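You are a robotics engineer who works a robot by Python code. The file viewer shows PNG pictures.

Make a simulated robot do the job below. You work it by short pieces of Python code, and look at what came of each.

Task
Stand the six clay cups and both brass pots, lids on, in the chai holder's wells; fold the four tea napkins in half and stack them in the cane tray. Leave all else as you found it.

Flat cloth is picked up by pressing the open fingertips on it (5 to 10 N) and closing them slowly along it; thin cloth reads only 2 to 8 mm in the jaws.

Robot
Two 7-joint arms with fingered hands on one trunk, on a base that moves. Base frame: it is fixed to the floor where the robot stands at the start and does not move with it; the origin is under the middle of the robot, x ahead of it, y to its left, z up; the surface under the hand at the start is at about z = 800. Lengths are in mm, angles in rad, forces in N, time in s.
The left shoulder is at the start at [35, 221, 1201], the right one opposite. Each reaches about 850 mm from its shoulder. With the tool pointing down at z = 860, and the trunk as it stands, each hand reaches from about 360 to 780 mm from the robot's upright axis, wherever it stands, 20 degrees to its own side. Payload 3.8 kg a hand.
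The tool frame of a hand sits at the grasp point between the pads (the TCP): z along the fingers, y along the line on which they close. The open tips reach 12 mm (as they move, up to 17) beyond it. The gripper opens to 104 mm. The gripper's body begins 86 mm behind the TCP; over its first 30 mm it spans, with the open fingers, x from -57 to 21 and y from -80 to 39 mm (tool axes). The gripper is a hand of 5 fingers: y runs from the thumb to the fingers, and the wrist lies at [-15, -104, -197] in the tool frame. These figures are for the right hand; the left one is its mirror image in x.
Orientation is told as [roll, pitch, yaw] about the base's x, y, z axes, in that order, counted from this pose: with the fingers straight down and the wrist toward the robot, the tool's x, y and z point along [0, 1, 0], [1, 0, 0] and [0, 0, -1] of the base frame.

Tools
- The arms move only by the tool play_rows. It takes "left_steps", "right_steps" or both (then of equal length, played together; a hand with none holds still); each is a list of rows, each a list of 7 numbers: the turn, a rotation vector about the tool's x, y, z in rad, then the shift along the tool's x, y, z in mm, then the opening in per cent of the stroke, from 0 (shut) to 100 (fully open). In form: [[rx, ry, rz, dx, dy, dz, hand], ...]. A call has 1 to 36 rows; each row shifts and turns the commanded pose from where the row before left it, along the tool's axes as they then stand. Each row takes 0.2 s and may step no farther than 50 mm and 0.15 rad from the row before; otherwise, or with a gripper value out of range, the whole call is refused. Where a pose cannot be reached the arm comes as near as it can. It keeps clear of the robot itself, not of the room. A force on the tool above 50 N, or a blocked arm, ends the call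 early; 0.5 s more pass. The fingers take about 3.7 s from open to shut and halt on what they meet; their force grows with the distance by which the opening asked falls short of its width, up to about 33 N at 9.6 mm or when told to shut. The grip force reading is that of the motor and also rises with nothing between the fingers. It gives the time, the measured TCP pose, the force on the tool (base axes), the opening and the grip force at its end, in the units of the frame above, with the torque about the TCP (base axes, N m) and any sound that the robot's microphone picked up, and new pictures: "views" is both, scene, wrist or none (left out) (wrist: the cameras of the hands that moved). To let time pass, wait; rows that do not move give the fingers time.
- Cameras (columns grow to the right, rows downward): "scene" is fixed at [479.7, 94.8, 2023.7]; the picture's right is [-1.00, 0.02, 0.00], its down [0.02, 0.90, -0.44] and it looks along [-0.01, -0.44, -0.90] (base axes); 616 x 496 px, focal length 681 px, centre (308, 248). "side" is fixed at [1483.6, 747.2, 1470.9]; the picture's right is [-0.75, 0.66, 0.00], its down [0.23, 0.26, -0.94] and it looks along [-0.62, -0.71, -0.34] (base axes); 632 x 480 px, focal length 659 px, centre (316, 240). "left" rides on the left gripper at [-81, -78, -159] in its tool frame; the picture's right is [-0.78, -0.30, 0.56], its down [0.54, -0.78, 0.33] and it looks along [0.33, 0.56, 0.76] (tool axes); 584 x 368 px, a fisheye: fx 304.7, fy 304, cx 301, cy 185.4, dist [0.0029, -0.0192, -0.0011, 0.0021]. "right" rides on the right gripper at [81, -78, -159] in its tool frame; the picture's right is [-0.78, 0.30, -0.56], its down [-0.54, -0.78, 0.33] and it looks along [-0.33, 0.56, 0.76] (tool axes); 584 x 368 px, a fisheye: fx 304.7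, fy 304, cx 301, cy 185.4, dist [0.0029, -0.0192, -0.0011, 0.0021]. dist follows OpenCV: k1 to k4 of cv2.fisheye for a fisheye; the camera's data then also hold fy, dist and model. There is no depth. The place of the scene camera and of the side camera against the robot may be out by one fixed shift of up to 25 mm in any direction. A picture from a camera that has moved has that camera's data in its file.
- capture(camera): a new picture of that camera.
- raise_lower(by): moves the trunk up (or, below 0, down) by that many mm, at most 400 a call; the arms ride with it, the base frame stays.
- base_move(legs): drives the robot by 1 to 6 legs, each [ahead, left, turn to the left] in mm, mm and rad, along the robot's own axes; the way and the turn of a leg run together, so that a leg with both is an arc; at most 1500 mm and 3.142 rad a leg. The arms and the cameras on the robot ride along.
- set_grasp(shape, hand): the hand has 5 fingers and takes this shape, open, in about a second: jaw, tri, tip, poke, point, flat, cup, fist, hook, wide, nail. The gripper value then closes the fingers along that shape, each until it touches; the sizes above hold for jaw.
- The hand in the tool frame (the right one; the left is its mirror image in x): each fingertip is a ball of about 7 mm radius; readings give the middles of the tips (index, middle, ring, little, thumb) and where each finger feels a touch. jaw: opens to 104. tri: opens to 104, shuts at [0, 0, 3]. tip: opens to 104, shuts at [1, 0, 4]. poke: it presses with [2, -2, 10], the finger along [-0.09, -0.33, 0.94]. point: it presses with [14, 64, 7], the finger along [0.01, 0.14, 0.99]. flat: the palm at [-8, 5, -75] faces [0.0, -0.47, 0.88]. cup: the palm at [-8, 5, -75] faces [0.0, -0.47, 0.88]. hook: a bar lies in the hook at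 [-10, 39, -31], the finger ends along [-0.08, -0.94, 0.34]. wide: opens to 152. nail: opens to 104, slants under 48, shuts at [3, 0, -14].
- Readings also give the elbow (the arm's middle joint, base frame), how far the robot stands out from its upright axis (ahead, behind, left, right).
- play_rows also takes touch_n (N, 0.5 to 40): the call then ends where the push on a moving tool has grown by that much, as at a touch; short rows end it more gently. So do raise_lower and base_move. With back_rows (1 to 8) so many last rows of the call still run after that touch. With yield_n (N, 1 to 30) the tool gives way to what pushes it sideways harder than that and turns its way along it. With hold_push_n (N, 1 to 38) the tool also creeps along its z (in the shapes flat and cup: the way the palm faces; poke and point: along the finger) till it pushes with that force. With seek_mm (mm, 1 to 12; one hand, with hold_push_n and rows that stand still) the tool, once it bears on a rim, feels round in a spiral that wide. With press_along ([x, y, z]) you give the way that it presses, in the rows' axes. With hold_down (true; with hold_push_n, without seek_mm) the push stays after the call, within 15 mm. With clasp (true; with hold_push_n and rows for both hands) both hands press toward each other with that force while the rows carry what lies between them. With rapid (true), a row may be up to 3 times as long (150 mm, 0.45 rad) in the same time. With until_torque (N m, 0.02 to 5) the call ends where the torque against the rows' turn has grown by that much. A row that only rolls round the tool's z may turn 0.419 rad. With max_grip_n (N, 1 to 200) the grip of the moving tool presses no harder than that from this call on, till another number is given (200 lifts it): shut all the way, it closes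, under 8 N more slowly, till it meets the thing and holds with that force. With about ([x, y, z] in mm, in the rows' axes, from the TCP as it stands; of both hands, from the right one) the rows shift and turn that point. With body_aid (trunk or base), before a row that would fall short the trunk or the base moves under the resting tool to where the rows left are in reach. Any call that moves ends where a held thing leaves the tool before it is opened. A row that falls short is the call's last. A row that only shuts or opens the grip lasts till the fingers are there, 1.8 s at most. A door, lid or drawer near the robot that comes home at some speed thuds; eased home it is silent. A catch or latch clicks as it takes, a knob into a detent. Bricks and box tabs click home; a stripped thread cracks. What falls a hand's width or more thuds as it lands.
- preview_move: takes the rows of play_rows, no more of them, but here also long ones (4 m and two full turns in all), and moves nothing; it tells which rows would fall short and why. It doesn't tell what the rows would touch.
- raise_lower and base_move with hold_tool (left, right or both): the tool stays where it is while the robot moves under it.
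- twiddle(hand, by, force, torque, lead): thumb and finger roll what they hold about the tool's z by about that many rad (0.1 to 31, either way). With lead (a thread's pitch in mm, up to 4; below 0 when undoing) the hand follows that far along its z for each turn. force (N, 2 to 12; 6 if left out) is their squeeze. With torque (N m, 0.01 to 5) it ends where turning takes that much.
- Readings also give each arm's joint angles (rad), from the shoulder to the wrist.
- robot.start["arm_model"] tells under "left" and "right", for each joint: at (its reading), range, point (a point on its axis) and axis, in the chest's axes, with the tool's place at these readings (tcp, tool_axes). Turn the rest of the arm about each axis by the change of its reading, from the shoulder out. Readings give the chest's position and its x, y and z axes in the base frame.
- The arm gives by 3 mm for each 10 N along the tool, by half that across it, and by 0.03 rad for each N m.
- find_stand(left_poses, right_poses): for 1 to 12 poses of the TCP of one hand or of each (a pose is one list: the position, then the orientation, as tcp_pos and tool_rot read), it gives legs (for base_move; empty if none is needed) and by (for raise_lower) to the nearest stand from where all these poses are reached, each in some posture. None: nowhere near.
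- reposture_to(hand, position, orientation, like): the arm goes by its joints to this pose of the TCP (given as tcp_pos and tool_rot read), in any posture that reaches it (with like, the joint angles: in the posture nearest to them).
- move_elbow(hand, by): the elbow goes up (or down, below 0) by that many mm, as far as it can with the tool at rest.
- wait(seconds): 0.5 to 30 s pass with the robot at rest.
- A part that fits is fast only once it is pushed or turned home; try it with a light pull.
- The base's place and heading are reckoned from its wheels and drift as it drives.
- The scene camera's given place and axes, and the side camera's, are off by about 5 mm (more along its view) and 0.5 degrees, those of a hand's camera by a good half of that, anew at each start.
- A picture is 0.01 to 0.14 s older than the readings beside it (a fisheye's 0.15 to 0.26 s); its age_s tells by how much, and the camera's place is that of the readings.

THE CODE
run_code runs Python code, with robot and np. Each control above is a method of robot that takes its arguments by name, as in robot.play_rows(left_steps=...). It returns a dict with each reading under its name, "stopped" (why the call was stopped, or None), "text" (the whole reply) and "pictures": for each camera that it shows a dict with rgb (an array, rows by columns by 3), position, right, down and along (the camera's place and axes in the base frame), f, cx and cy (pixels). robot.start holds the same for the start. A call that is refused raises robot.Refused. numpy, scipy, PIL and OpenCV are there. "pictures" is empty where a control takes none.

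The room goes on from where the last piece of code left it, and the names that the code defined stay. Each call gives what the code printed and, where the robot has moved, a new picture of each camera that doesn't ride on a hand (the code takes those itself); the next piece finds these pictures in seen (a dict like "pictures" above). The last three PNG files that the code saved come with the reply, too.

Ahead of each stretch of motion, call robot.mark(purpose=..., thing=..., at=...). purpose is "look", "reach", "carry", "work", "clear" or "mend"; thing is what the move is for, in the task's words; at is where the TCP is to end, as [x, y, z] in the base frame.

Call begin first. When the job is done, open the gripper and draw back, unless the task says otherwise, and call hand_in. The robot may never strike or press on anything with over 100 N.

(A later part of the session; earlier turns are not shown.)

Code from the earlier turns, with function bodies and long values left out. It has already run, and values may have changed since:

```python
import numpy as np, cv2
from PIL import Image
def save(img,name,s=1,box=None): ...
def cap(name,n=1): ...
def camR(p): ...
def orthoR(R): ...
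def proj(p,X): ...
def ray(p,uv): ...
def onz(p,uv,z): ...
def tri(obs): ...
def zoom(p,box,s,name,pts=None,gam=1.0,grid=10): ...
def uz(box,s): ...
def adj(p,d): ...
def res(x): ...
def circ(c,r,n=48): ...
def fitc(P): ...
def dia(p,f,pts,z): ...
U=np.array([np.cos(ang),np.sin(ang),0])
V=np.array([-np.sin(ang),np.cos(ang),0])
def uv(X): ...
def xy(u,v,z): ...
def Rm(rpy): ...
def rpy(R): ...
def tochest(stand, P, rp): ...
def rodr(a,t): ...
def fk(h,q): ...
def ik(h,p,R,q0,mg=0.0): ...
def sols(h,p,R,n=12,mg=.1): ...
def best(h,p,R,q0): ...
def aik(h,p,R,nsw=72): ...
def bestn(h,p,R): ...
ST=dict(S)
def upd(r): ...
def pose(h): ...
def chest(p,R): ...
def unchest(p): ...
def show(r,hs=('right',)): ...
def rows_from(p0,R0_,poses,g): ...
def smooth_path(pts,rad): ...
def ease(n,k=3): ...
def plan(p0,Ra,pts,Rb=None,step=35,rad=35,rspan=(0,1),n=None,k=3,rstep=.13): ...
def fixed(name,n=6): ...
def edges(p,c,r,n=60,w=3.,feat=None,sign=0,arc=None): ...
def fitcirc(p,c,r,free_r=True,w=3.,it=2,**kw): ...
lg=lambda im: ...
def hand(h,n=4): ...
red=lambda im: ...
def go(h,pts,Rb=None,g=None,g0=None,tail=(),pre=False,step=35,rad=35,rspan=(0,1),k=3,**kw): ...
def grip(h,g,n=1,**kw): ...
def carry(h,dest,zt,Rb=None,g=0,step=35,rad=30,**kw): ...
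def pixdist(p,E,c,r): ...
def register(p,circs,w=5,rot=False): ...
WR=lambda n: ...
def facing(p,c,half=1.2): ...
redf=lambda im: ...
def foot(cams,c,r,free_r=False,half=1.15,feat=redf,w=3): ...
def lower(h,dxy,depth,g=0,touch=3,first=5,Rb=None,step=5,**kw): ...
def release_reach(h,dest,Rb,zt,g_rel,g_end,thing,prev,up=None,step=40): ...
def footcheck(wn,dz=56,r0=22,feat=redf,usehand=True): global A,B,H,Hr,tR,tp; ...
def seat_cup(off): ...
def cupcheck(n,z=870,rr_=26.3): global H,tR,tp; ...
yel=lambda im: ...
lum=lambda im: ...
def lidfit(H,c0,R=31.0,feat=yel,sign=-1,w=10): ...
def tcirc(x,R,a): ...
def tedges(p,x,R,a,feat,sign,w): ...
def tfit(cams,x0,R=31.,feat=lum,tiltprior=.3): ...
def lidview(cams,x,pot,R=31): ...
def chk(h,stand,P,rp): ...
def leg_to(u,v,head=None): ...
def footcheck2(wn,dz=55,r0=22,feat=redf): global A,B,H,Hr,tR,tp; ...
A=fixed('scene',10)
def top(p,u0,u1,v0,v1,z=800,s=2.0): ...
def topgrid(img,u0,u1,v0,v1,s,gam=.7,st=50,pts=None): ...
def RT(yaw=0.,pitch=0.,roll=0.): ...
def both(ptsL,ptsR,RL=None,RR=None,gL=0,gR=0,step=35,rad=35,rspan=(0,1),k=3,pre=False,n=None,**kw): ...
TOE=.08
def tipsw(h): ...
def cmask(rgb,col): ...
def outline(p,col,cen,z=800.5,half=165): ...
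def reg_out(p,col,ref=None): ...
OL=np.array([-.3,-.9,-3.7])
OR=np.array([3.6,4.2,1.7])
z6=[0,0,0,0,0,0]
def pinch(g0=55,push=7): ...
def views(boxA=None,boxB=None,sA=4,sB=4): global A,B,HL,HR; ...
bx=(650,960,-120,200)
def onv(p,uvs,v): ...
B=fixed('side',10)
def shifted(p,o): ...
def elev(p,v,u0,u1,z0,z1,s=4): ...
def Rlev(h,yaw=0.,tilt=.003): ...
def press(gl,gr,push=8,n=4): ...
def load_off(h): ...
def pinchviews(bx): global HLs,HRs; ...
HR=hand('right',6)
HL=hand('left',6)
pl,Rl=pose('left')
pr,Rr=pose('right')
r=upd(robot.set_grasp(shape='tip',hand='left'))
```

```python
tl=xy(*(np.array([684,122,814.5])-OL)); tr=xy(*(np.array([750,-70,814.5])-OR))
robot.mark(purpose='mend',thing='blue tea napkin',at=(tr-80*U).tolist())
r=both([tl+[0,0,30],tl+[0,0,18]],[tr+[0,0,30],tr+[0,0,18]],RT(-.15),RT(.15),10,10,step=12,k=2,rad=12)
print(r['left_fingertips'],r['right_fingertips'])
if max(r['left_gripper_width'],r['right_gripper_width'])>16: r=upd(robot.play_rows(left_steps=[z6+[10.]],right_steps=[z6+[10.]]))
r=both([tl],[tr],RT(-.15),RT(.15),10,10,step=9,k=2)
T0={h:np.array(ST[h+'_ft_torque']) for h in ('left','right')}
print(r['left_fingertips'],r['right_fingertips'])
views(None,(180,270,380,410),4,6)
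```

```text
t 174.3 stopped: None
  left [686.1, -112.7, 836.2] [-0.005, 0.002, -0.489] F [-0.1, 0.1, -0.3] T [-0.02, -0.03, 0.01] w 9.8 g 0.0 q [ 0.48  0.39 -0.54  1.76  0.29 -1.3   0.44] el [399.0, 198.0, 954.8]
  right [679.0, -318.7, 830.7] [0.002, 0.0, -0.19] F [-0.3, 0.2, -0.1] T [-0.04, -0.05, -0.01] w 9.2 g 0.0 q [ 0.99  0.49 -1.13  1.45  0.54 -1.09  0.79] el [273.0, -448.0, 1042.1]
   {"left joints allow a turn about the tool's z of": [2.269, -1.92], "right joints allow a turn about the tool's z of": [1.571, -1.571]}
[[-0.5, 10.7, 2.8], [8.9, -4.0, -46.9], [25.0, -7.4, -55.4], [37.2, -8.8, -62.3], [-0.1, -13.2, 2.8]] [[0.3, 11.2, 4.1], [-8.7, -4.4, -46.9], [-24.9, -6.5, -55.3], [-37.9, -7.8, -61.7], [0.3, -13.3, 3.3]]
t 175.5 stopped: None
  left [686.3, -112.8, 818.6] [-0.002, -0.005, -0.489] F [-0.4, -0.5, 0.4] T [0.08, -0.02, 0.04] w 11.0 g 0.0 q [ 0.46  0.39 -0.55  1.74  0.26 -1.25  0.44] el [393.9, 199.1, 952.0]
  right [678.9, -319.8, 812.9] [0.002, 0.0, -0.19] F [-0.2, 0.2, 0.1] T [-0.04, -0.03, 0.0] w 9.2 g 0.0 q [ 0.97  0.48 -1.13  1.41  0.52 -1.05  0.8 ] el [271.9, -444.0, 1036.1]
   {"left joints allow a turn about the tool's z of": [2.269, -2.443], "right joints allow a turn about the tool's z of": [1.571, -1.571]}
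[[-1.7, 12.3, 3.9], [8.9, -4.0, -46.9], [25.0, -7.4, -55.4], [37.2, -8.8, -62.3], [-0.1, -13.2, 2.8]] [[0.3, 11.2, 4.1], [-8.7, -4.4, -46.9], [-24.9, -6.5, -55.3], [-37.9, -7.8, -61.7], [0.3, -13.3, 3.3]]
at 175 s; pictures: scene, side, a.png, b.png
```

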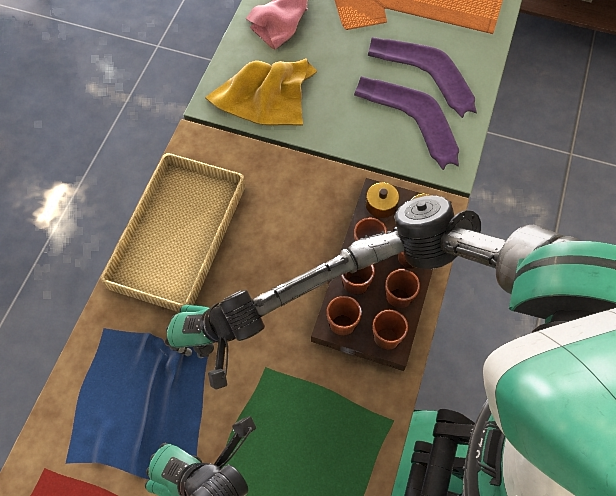

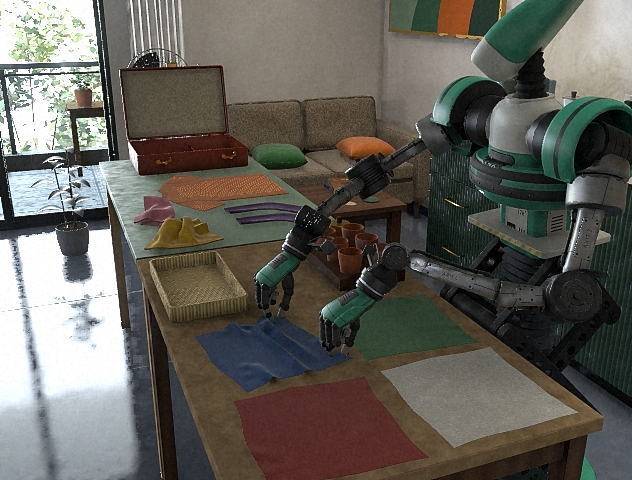

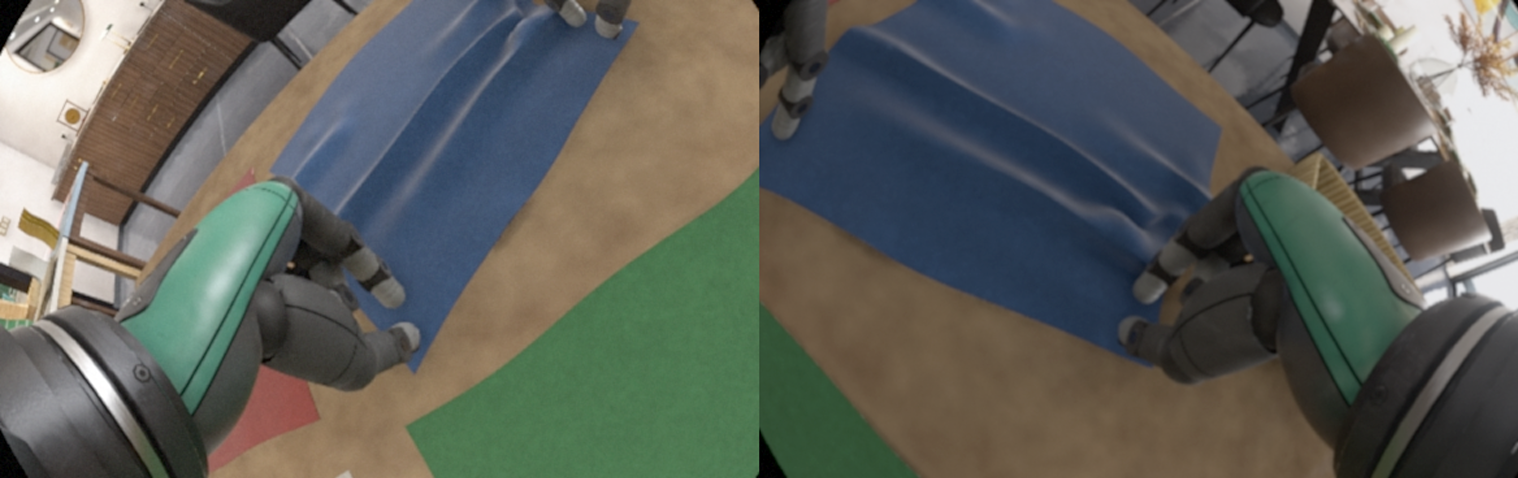

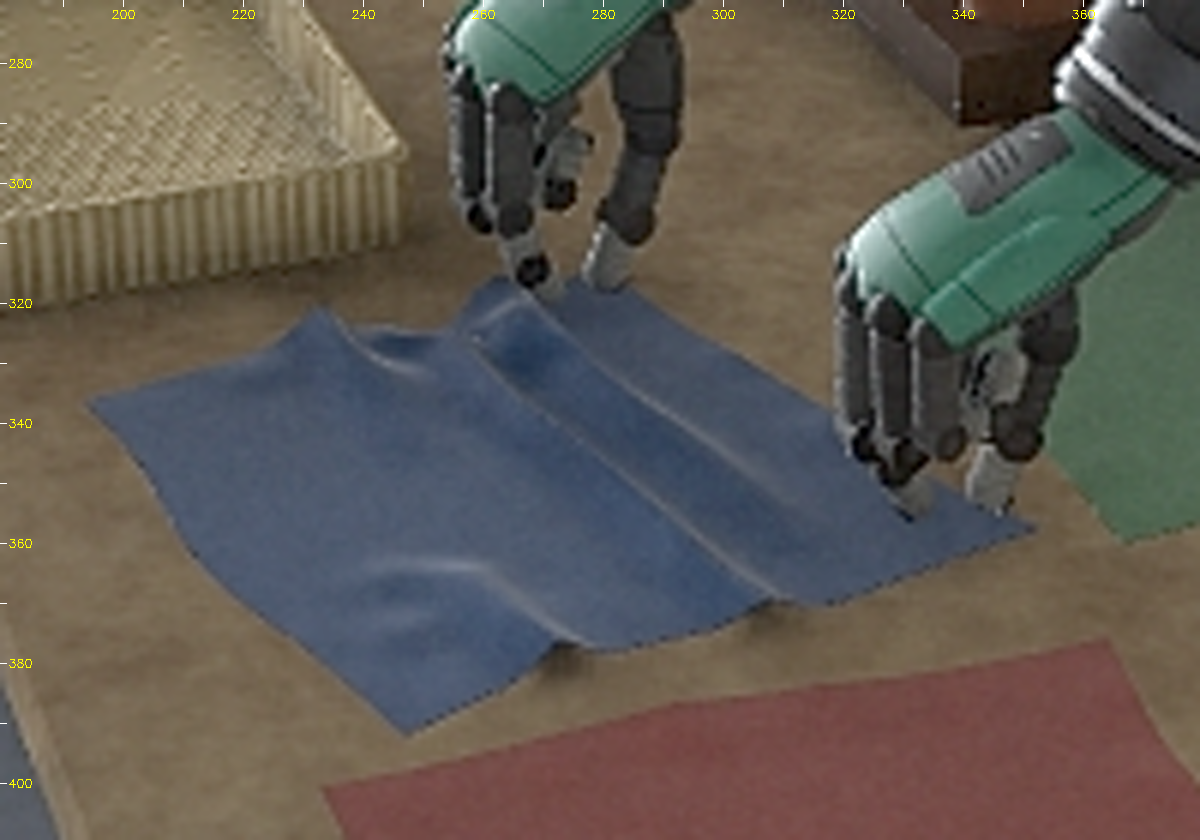

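```python
pl,Rl=pose('left'); pr,Rr=pose('right')
n=10
a=[(pl,Rl)]*3+plan(pl,Rl,[pl-20*U+12*V],n=n,k=2); b=[(pr,Rr)]*3+plan(pr,Rr,[pr-80*U+4*V],n=n,k=2)
r=upd(robot.play_rows(left_steps=rows_from(pl,Rl,a,[12]*len(a)),right_steps=rows_from(pr,Rr,b,[12]*len(b)),hold_push_n=5)); show(r,('left','right'))
print(r['left_fingertips'],r['right_fingertips'])
bx=(620,950,-120,200); pinchviews(bx)
```

```text
t 178.6 stopped: None
  left [671.7, -95.5, 814.2] [-0.002, -0.007, -0.491] F [0.2, -0.5, 3.6] T [-0.01, 0.04, 0.0] w 13.2 g 0.1 q [ 0.39  0.44 -0.53  1.81  0.27 -1.24  0.45] el [379.9, 218.3, 948.9]
  right [606.1, -289.2, 811.2] [0.003, -0.01, -0.192] F [1.3, -1.8, 7.1] T [0.0, -0.17, -0.01] w 12.0 g 0.2 q [ 0.83  0.61 -1.13  1.76  0.39 -1.17  0.96] el [225.0, -467.0, 1019.8]
   {'left_touch': [None, None, None, None, [-4.7, -15.4, 11.7]], 'right_touch': [[2.5, 15.8, 11.6], None, None, None, None], "left joints allow a turn about the tool's z of": [2.793, -1.92], "right joints allow a turn about the tool's z of": [2.443, -2.443]}
[[-0.3, 9.2, 3.2], [8.9, -4.0, -46.9], [25.0, -7.4, -55.4], [37.2, -8.8, -62.3], [0.7, -13.5, 2.6]] [[-0.2, 14.0, 4.4], [-8.7, -4.9, -51.6], [-23.4, -7.7, -58.4], [-37.0, -9.0, -64.1], [-0.3, -12.2, 1.4]]
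at 179 s; pictures: scene, side, a.png, c.png
```

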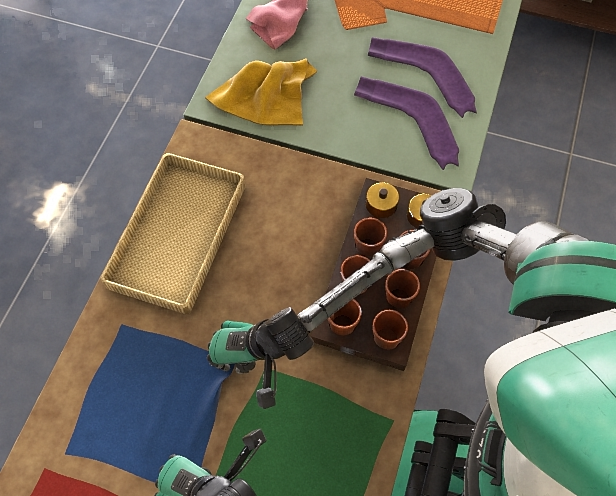

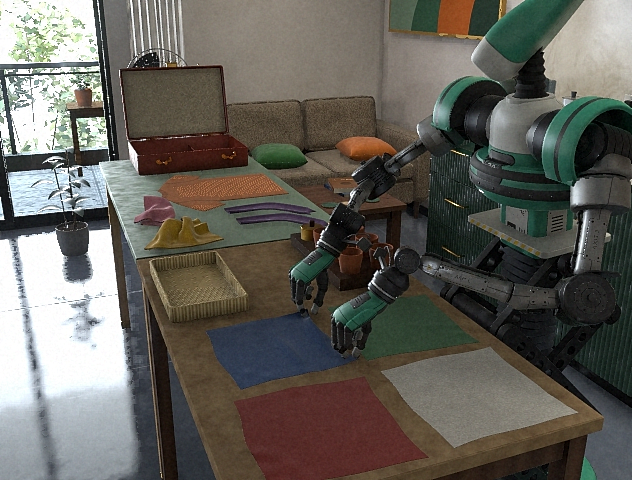

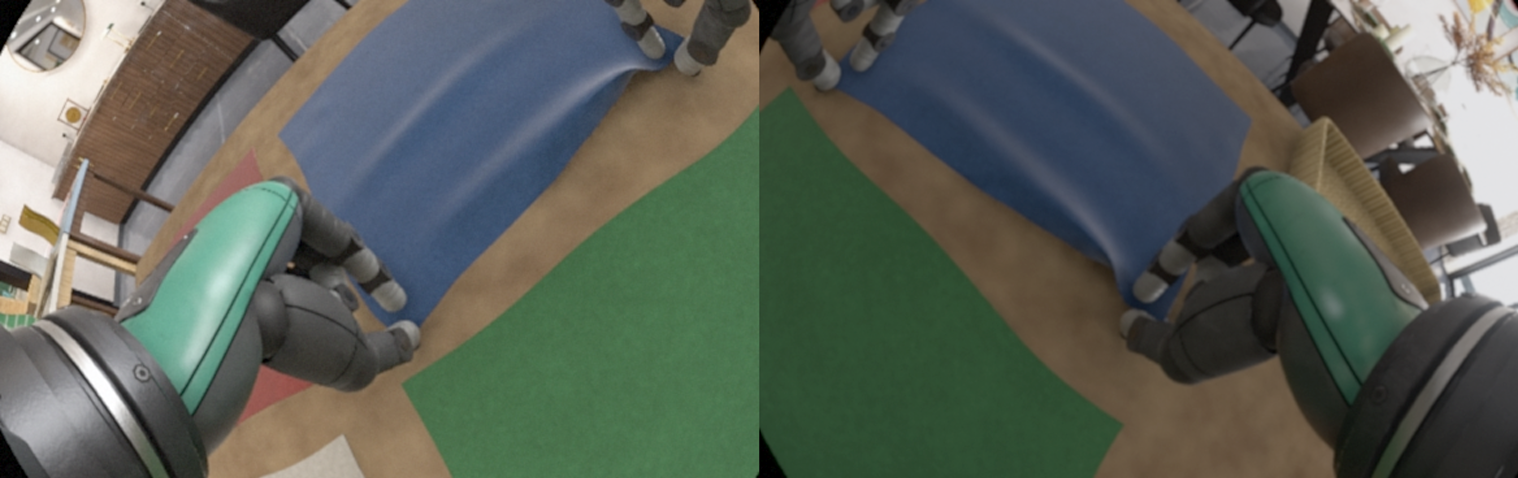

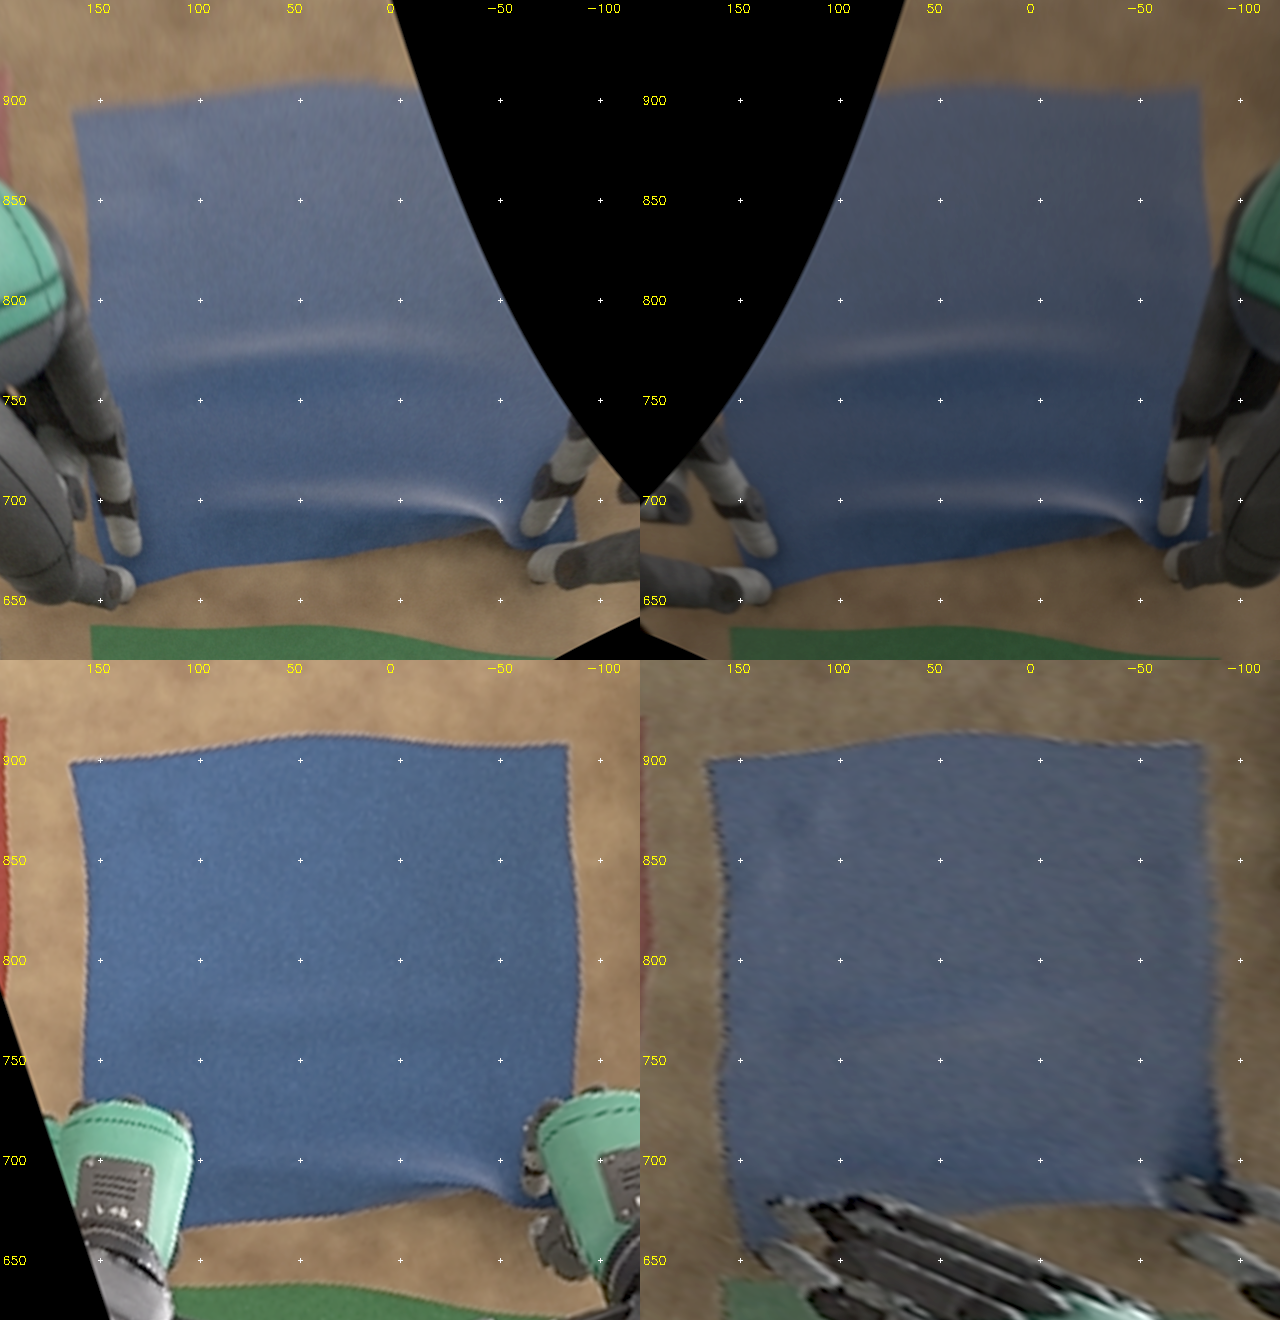

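```python
def cmd_pose(h):
    return pose(h)
tl=xy(*(np.array([775.5,139,815.])-OL)); tr=xy(*(np.array([783,-72,815.])-OR))
robot.mark(purpose='reach',thing='blue tea napkin',at=tr.tolist())
pl,Rl=pose('left'); pr,Rr=pose('right')
r=both([pl+[0,0,28],tl+[0,0,22]],[pr+[0,0,28],tr+[0,0,22]],RT(-TOE),RT(TOE),[12,12,59,59,59,59],[12,12,59,59,59,59],step=18,k=2,rad=15)
pinchviews(bx)
HLs,HRs=shifted(HL,OL),shifted(HR,OR)
tp_=np.vstack([uv(tipsw('left')[[0,4]])+OL,uv(tipsw('right')[[0,4]])+OR]); print(tp_)
Image.fromarray(np.vstack([np.hstack([topgrid(top(p_,*bx,z=799.5,s=2),*bx,2,pts=tp_) for p_ in pp]) for pp in ((HLs,HRs),(A,B))])).save('c.png')
```

```text
t 181.0 stopped: None
  left [777.6, -126.4, 838.5] [0.007, 0.003, -0.422] F [-0.5, -0.4, -0.5] T [0.03, -0.11, 0.05] w 61.0 g 0.1 q [ 0.73  0.27 -0.53  1.35  0.29 -1.2   0.36] el [446.1, 145.1, 985.9]
  right [708.0, -331.1, 829.4] [-0.005, 0.01, -0.251] F [-0.1, 0.0, 0.0] T [0.0, -0.01, -0.01] w 62.2 g 0.0 q [ 1.02  0.39 -1.09  1.27  0.53 -1.09  0.76] el [294.9, -427.0, 1044.1]
   {"left joints allow a turn about the tool's z of": [1.396, -1.571], "right joints allow a turn about the tool's z of": [1.222, -1.222]}
[[812.911 136.242 830.383]
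 [736.227 143.202 831.819]
 [818.857 -68.339 827.326]
 [743.853 -74.863 828.978]]
at 181 s; pictures: scene, side, a.png, c.png
```

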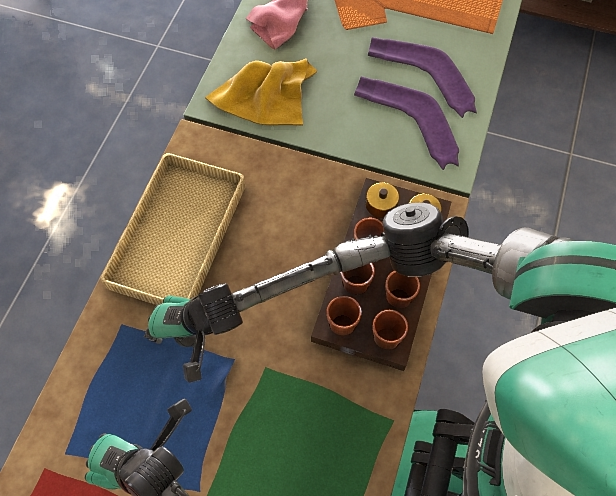

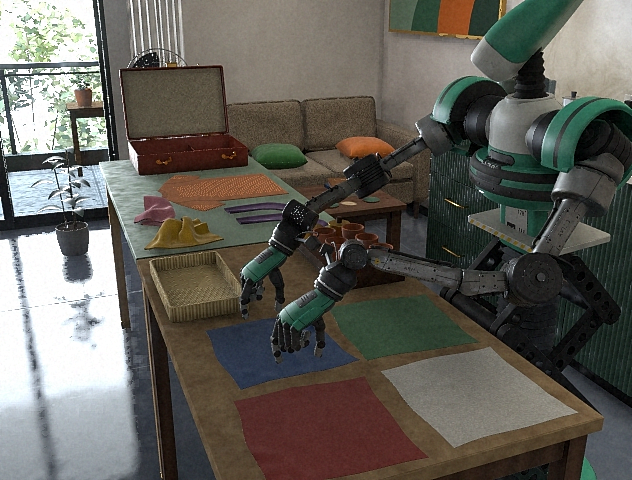

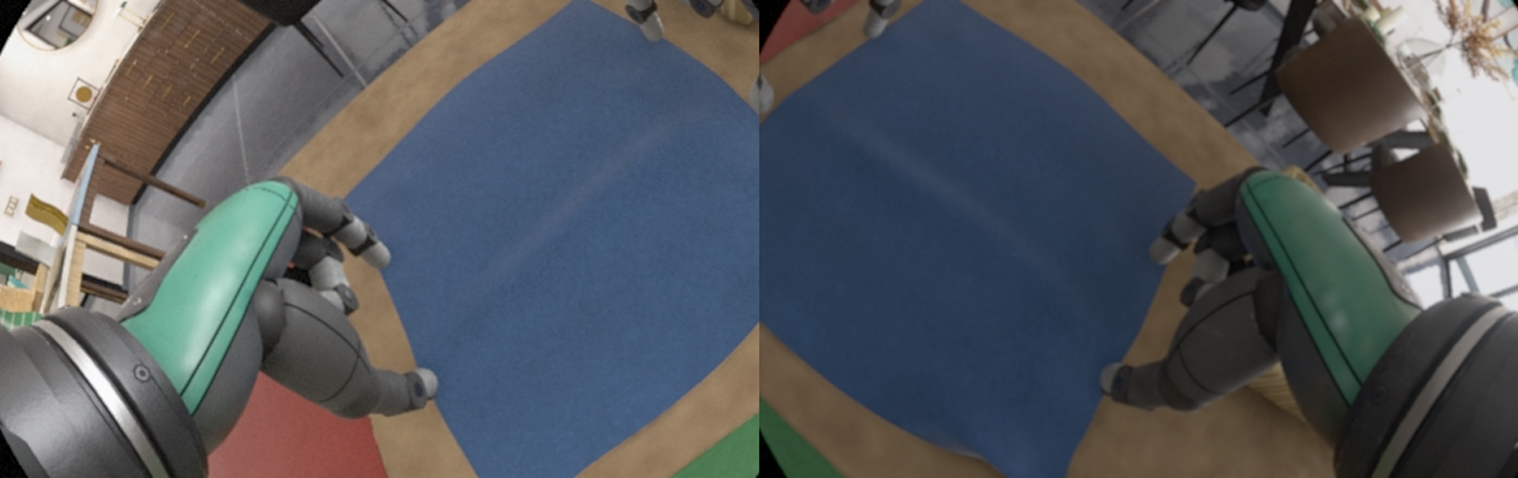

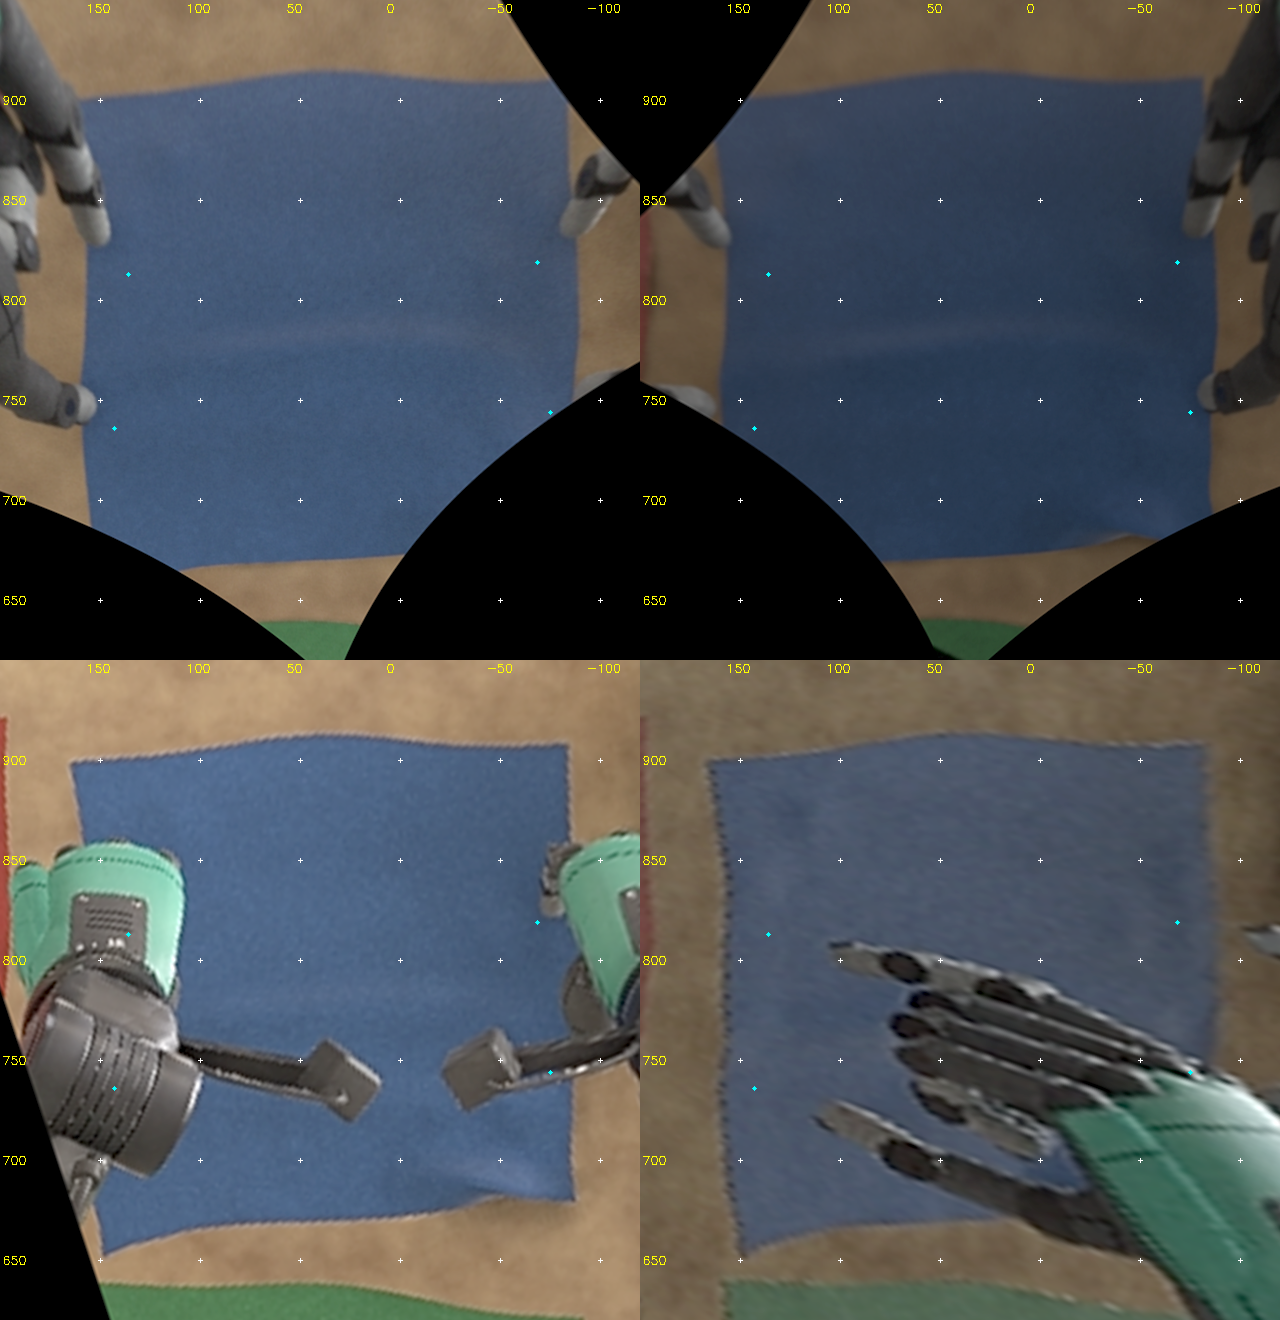

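```python
r=both([tl+.5*U],[tr+1*U],RT(-TOE),RT(TOE),60,60,step=9,k=2)
T0={h:np.array(ST[h+'_ft_torque']) for h in ('left','right')}
r=press(61,61,push=8)
print(r['left_fingertips'],r['right_fingertips'])
```

```text
t 182.2 stopped: None
  left [778.5, -127.4, 818.5] [0.0, 0.0, -0.422] F [-0.4, 0.1, 0.2] T [-0.02, -0.04, 0.0] w 63.2 g 0.0 q [ 0.71  0.26 -0.53  1.31  0.28 -1.14  0.36] el [441.8, 143.8, 982.1]
  right [710.3, -332.3, 813.0] [0.002, 0.002, -0.265] F [-0.1, 0.1, 0.2] T [-0.01, 0.0, 0.0] w 64.5 g 0.0 q [ 1.    0.37 -1.09  1.23  0.5  -1.04  0.78] el [294.1, -422.1, 1039.1]
   {"left joints allow a turn about the tool's z of": [1.222, -1.396], "right joints allow a turn about the tool's z of": [1.222, -1.222]}
t 183.5 stopped: None
  left [778.2, -127.8, 814.5] [-0.002, -0.008, -0.422] F [-1.0, 0.1, 7.0] T [0.04, -0.12, 0.06] w 63.8 g 0.0 q [ 0.71  0.26 -0.53  1.3   0.28 -1.12  0.36] el [440.0, 143.0, 980.9]
  right [710.0, -331.6, 811.1] [0.003, -0.002, -0.262] F [-1.4, -0.2, 8.2] T [0.02, 0.08, -0.01] w 56.2 g 2.3 q [ 1.    0.36 -1.09  1.22  0.5  -1.03  0.78] el [293.9, -420.9, 1038.0]
   {'left_mean force': [-0.69, 0.26, 4.64], 'right_mean force': [-0.76, -0.06, 5.33], 'right_touch': [[3.7, 35.0, 12.1], None, None, None, None], "left joints allow a turn about the tool's z of": [1.222, -1.396], "right joints allow a turn about the tool's z of": [1.222, -1.222]}
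load centres [13.  8.] [ 2. -9.]
[[-0.3, 38.2, 4.3], [8.9, -4.0, -46.9], [25.0, -7.4, -55.4], [37.2, -8.8, -62.3], [0.0, -39.9, 3.3]] [[-0.1, 31.7, 4.0], [-9.1, -2.5, -52.1], [-24.5, -6.7, -60.4], [-36.1, -8.2, -66.3], [-0.7, -38.3, 3.4]]
at 183 s; pictures: scene, side
```

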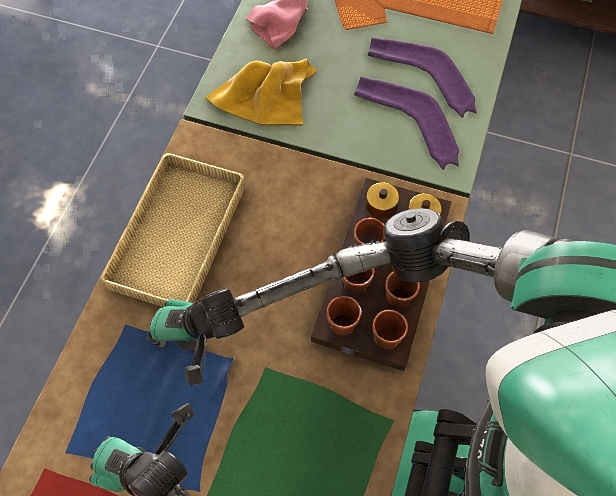

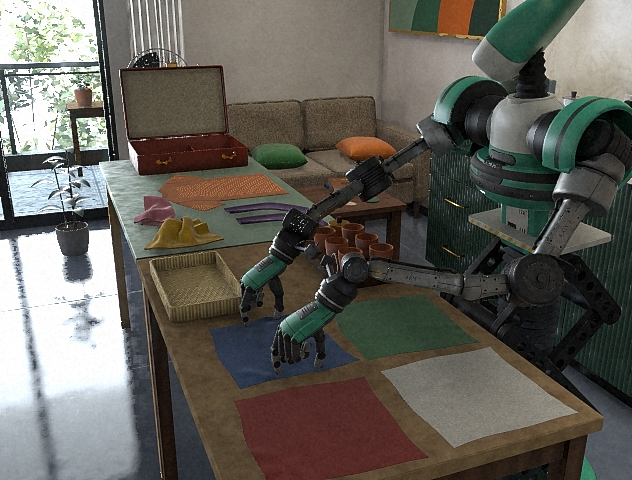

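```python
robot.mark(purpose='work',thing='blue tea napkin',at=pose('right')[0].tolist())
r=upd(robot.play_rows(right_steps=[z6+[0.]]*3,hold_push_n=8,max_grip_n=10)); show(r,('right',)); print(r['right_fingertips'])
pinchviews(bx)
```

```text
t 184.8 stopped: None
  right [708.7, -331.0, 809.6] [0.003, 0.004, -0.262] F [-4.8, 1.0, 6.9] T [0.06, 0.1, 0.02] w 24.0 g 10.3 q [ 1.    0.36 -1.09  1.22  0.5  -1.04  0.78] el [294.1, -421.1, 1037.1]
   {'left_mean force': [-0.78, 0.47, 6.33], 'right_mean force': [-4.75, 1.12, 7.11], "right joints allow a turn about the tool's z of": [1.222, -1.222]}
[[2.4, 8.4, 1.1], [-8.3, -2.0, -58.8], [-25.2, -4.9, -64.9], [-37.1, -6.4, -70.9], [0.2, -15.5, 1.2]]
at 185 s; pictures: scene, side, a.png, c.png
```

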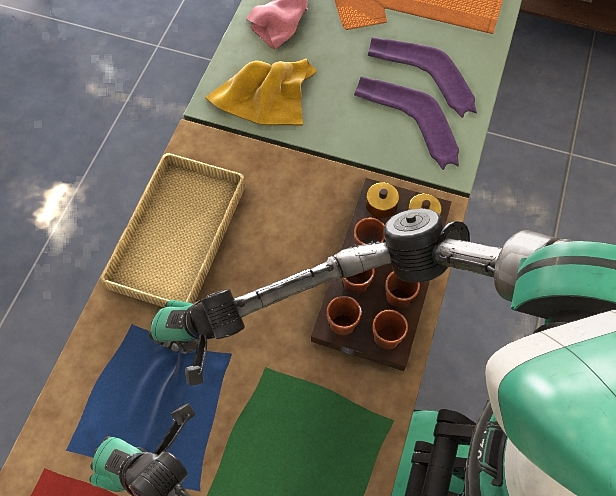

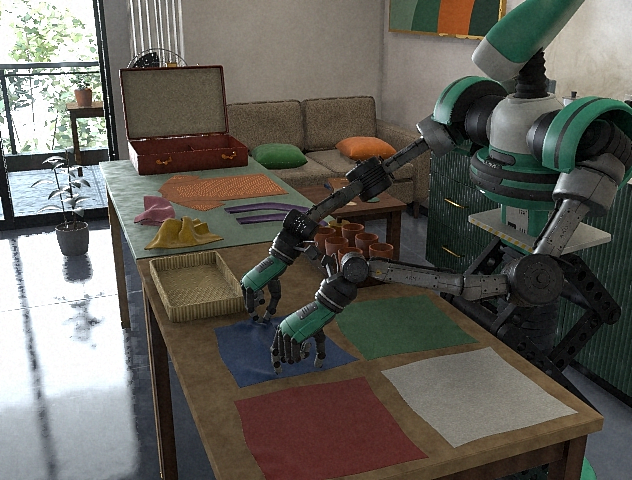

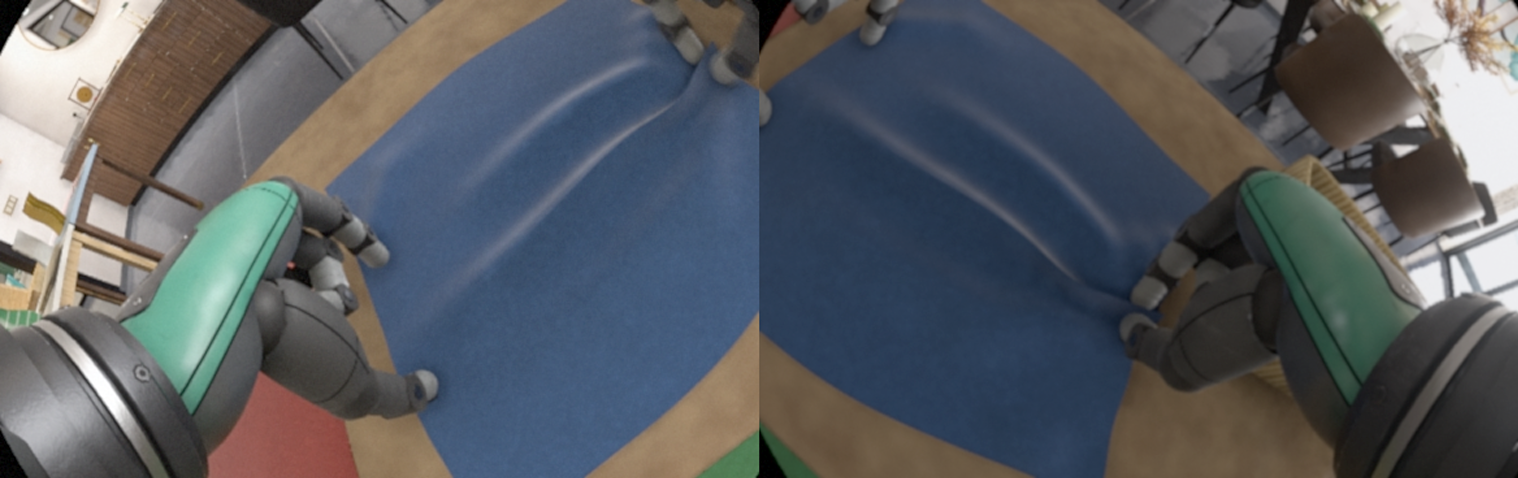

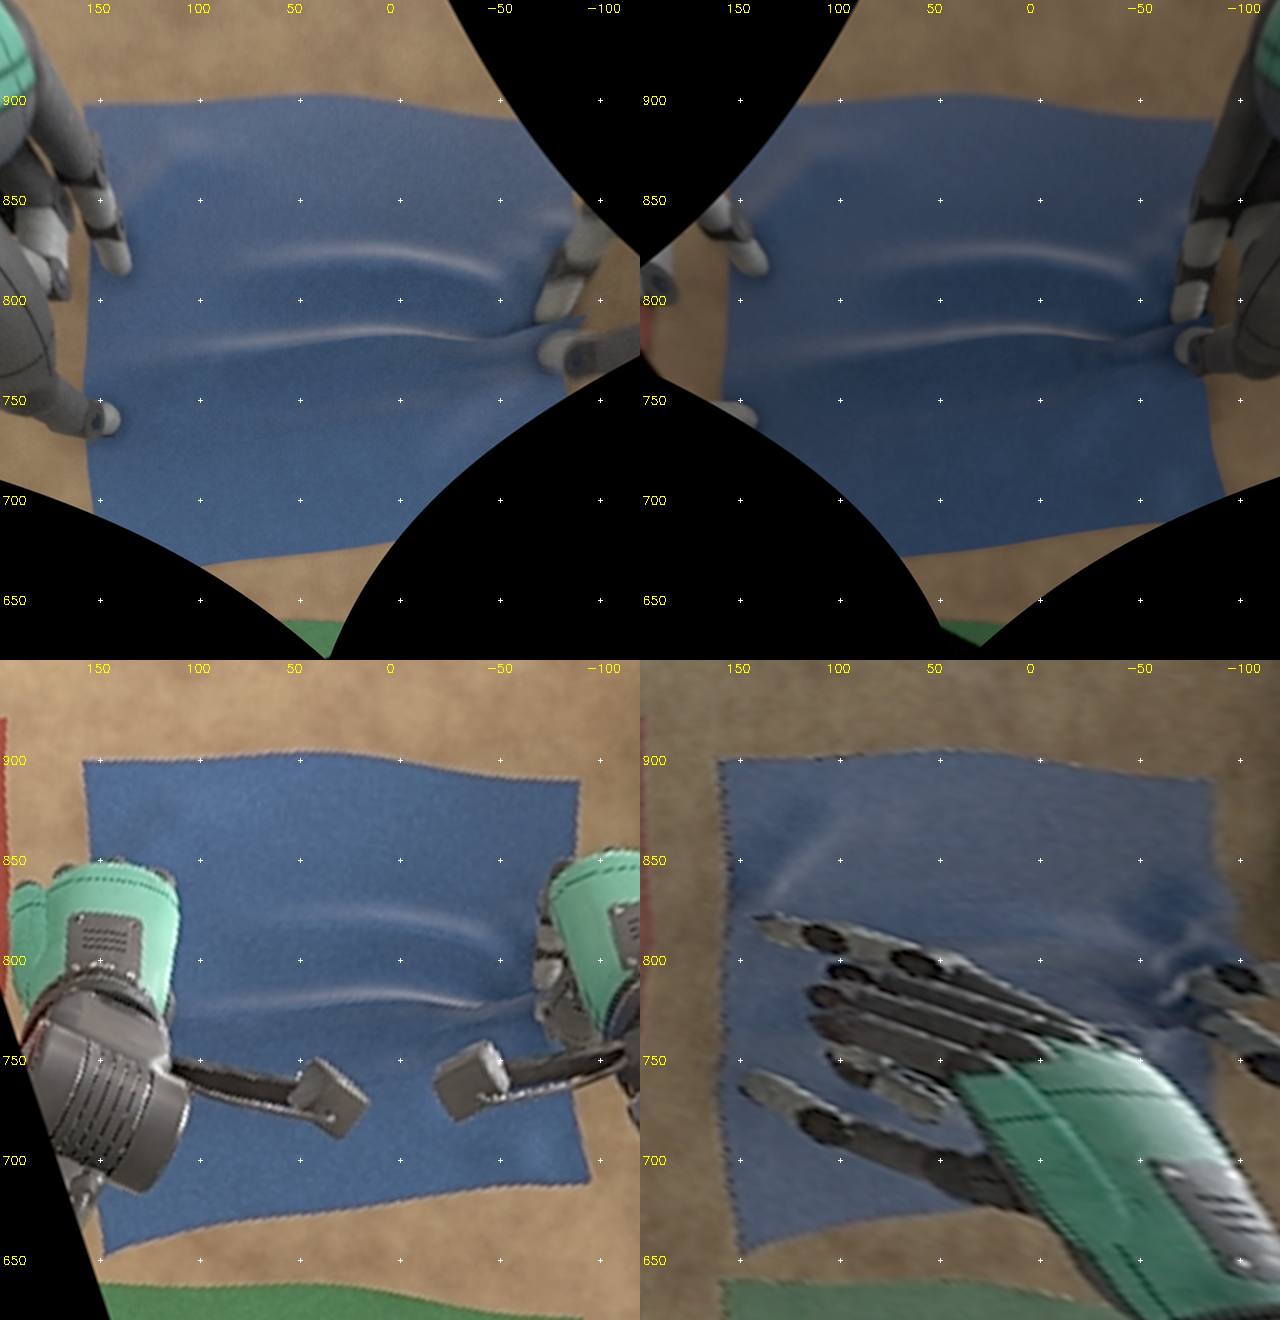

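```python
r=upd(robot.play_rows(left_steps=[z6+[0.]]*4,right_steps=[z6+[0.]]*4,hold_push_n=7,max_grip_n=22)); show(r,('left','right')); print(r['left_fingertips'],r['right_fingertips'])
pinchviews(bx)
```

```text
t 187.4 stopped: None
  left [778.5, -125.4, 812.2] [0.0, -0.005, -0.42] F [-1.5, 3.7, 7.8] T [0.0, 0.02, 0.03] w 17.0 g 22.5 q [ 0.7   0.26 -0.53  1.29  0.28 -1.12  0.36] el [440.0, 144.0, 981.2]
  right [708.9, -330.3, 810.1] [0.002, 0.0, -0.262] F [-3.8, 0.3, 5.7] T [0.04, 0.0, 0.02] w 7.8 g 21.5 q [ 1.    0.37 -1.09  1.22  0.5  -1.03  0.78] el [294.1, -421.1, 1037.1]
   {'left_mean force': [-1.07, 1.15, 4.77], 'right_mean force': [-3.89, 1.22, 7.13], "left joints allow a turn about the tool's z of": [1.222, -1.396], "right joints allow a turn about the tool's z of": [1.222, -1.222]}
[[-4.5, 6.5, 1.1], [7.9, -2.7, -58.2], [23.8, -7.2, -63.8], [35.8, -7.3, -70.7], [-3.0, -6.7, 0.7]] [[2.4, 4.3, 2.3], [-8.3, -2.0, -58.8], [-25.2, -4.9, -64.9], [-37.1, -6.4, -70.9], [0.8, -8.8, 2.5]]
at 187 s; pictures: scene, side, a.png, c.png
```

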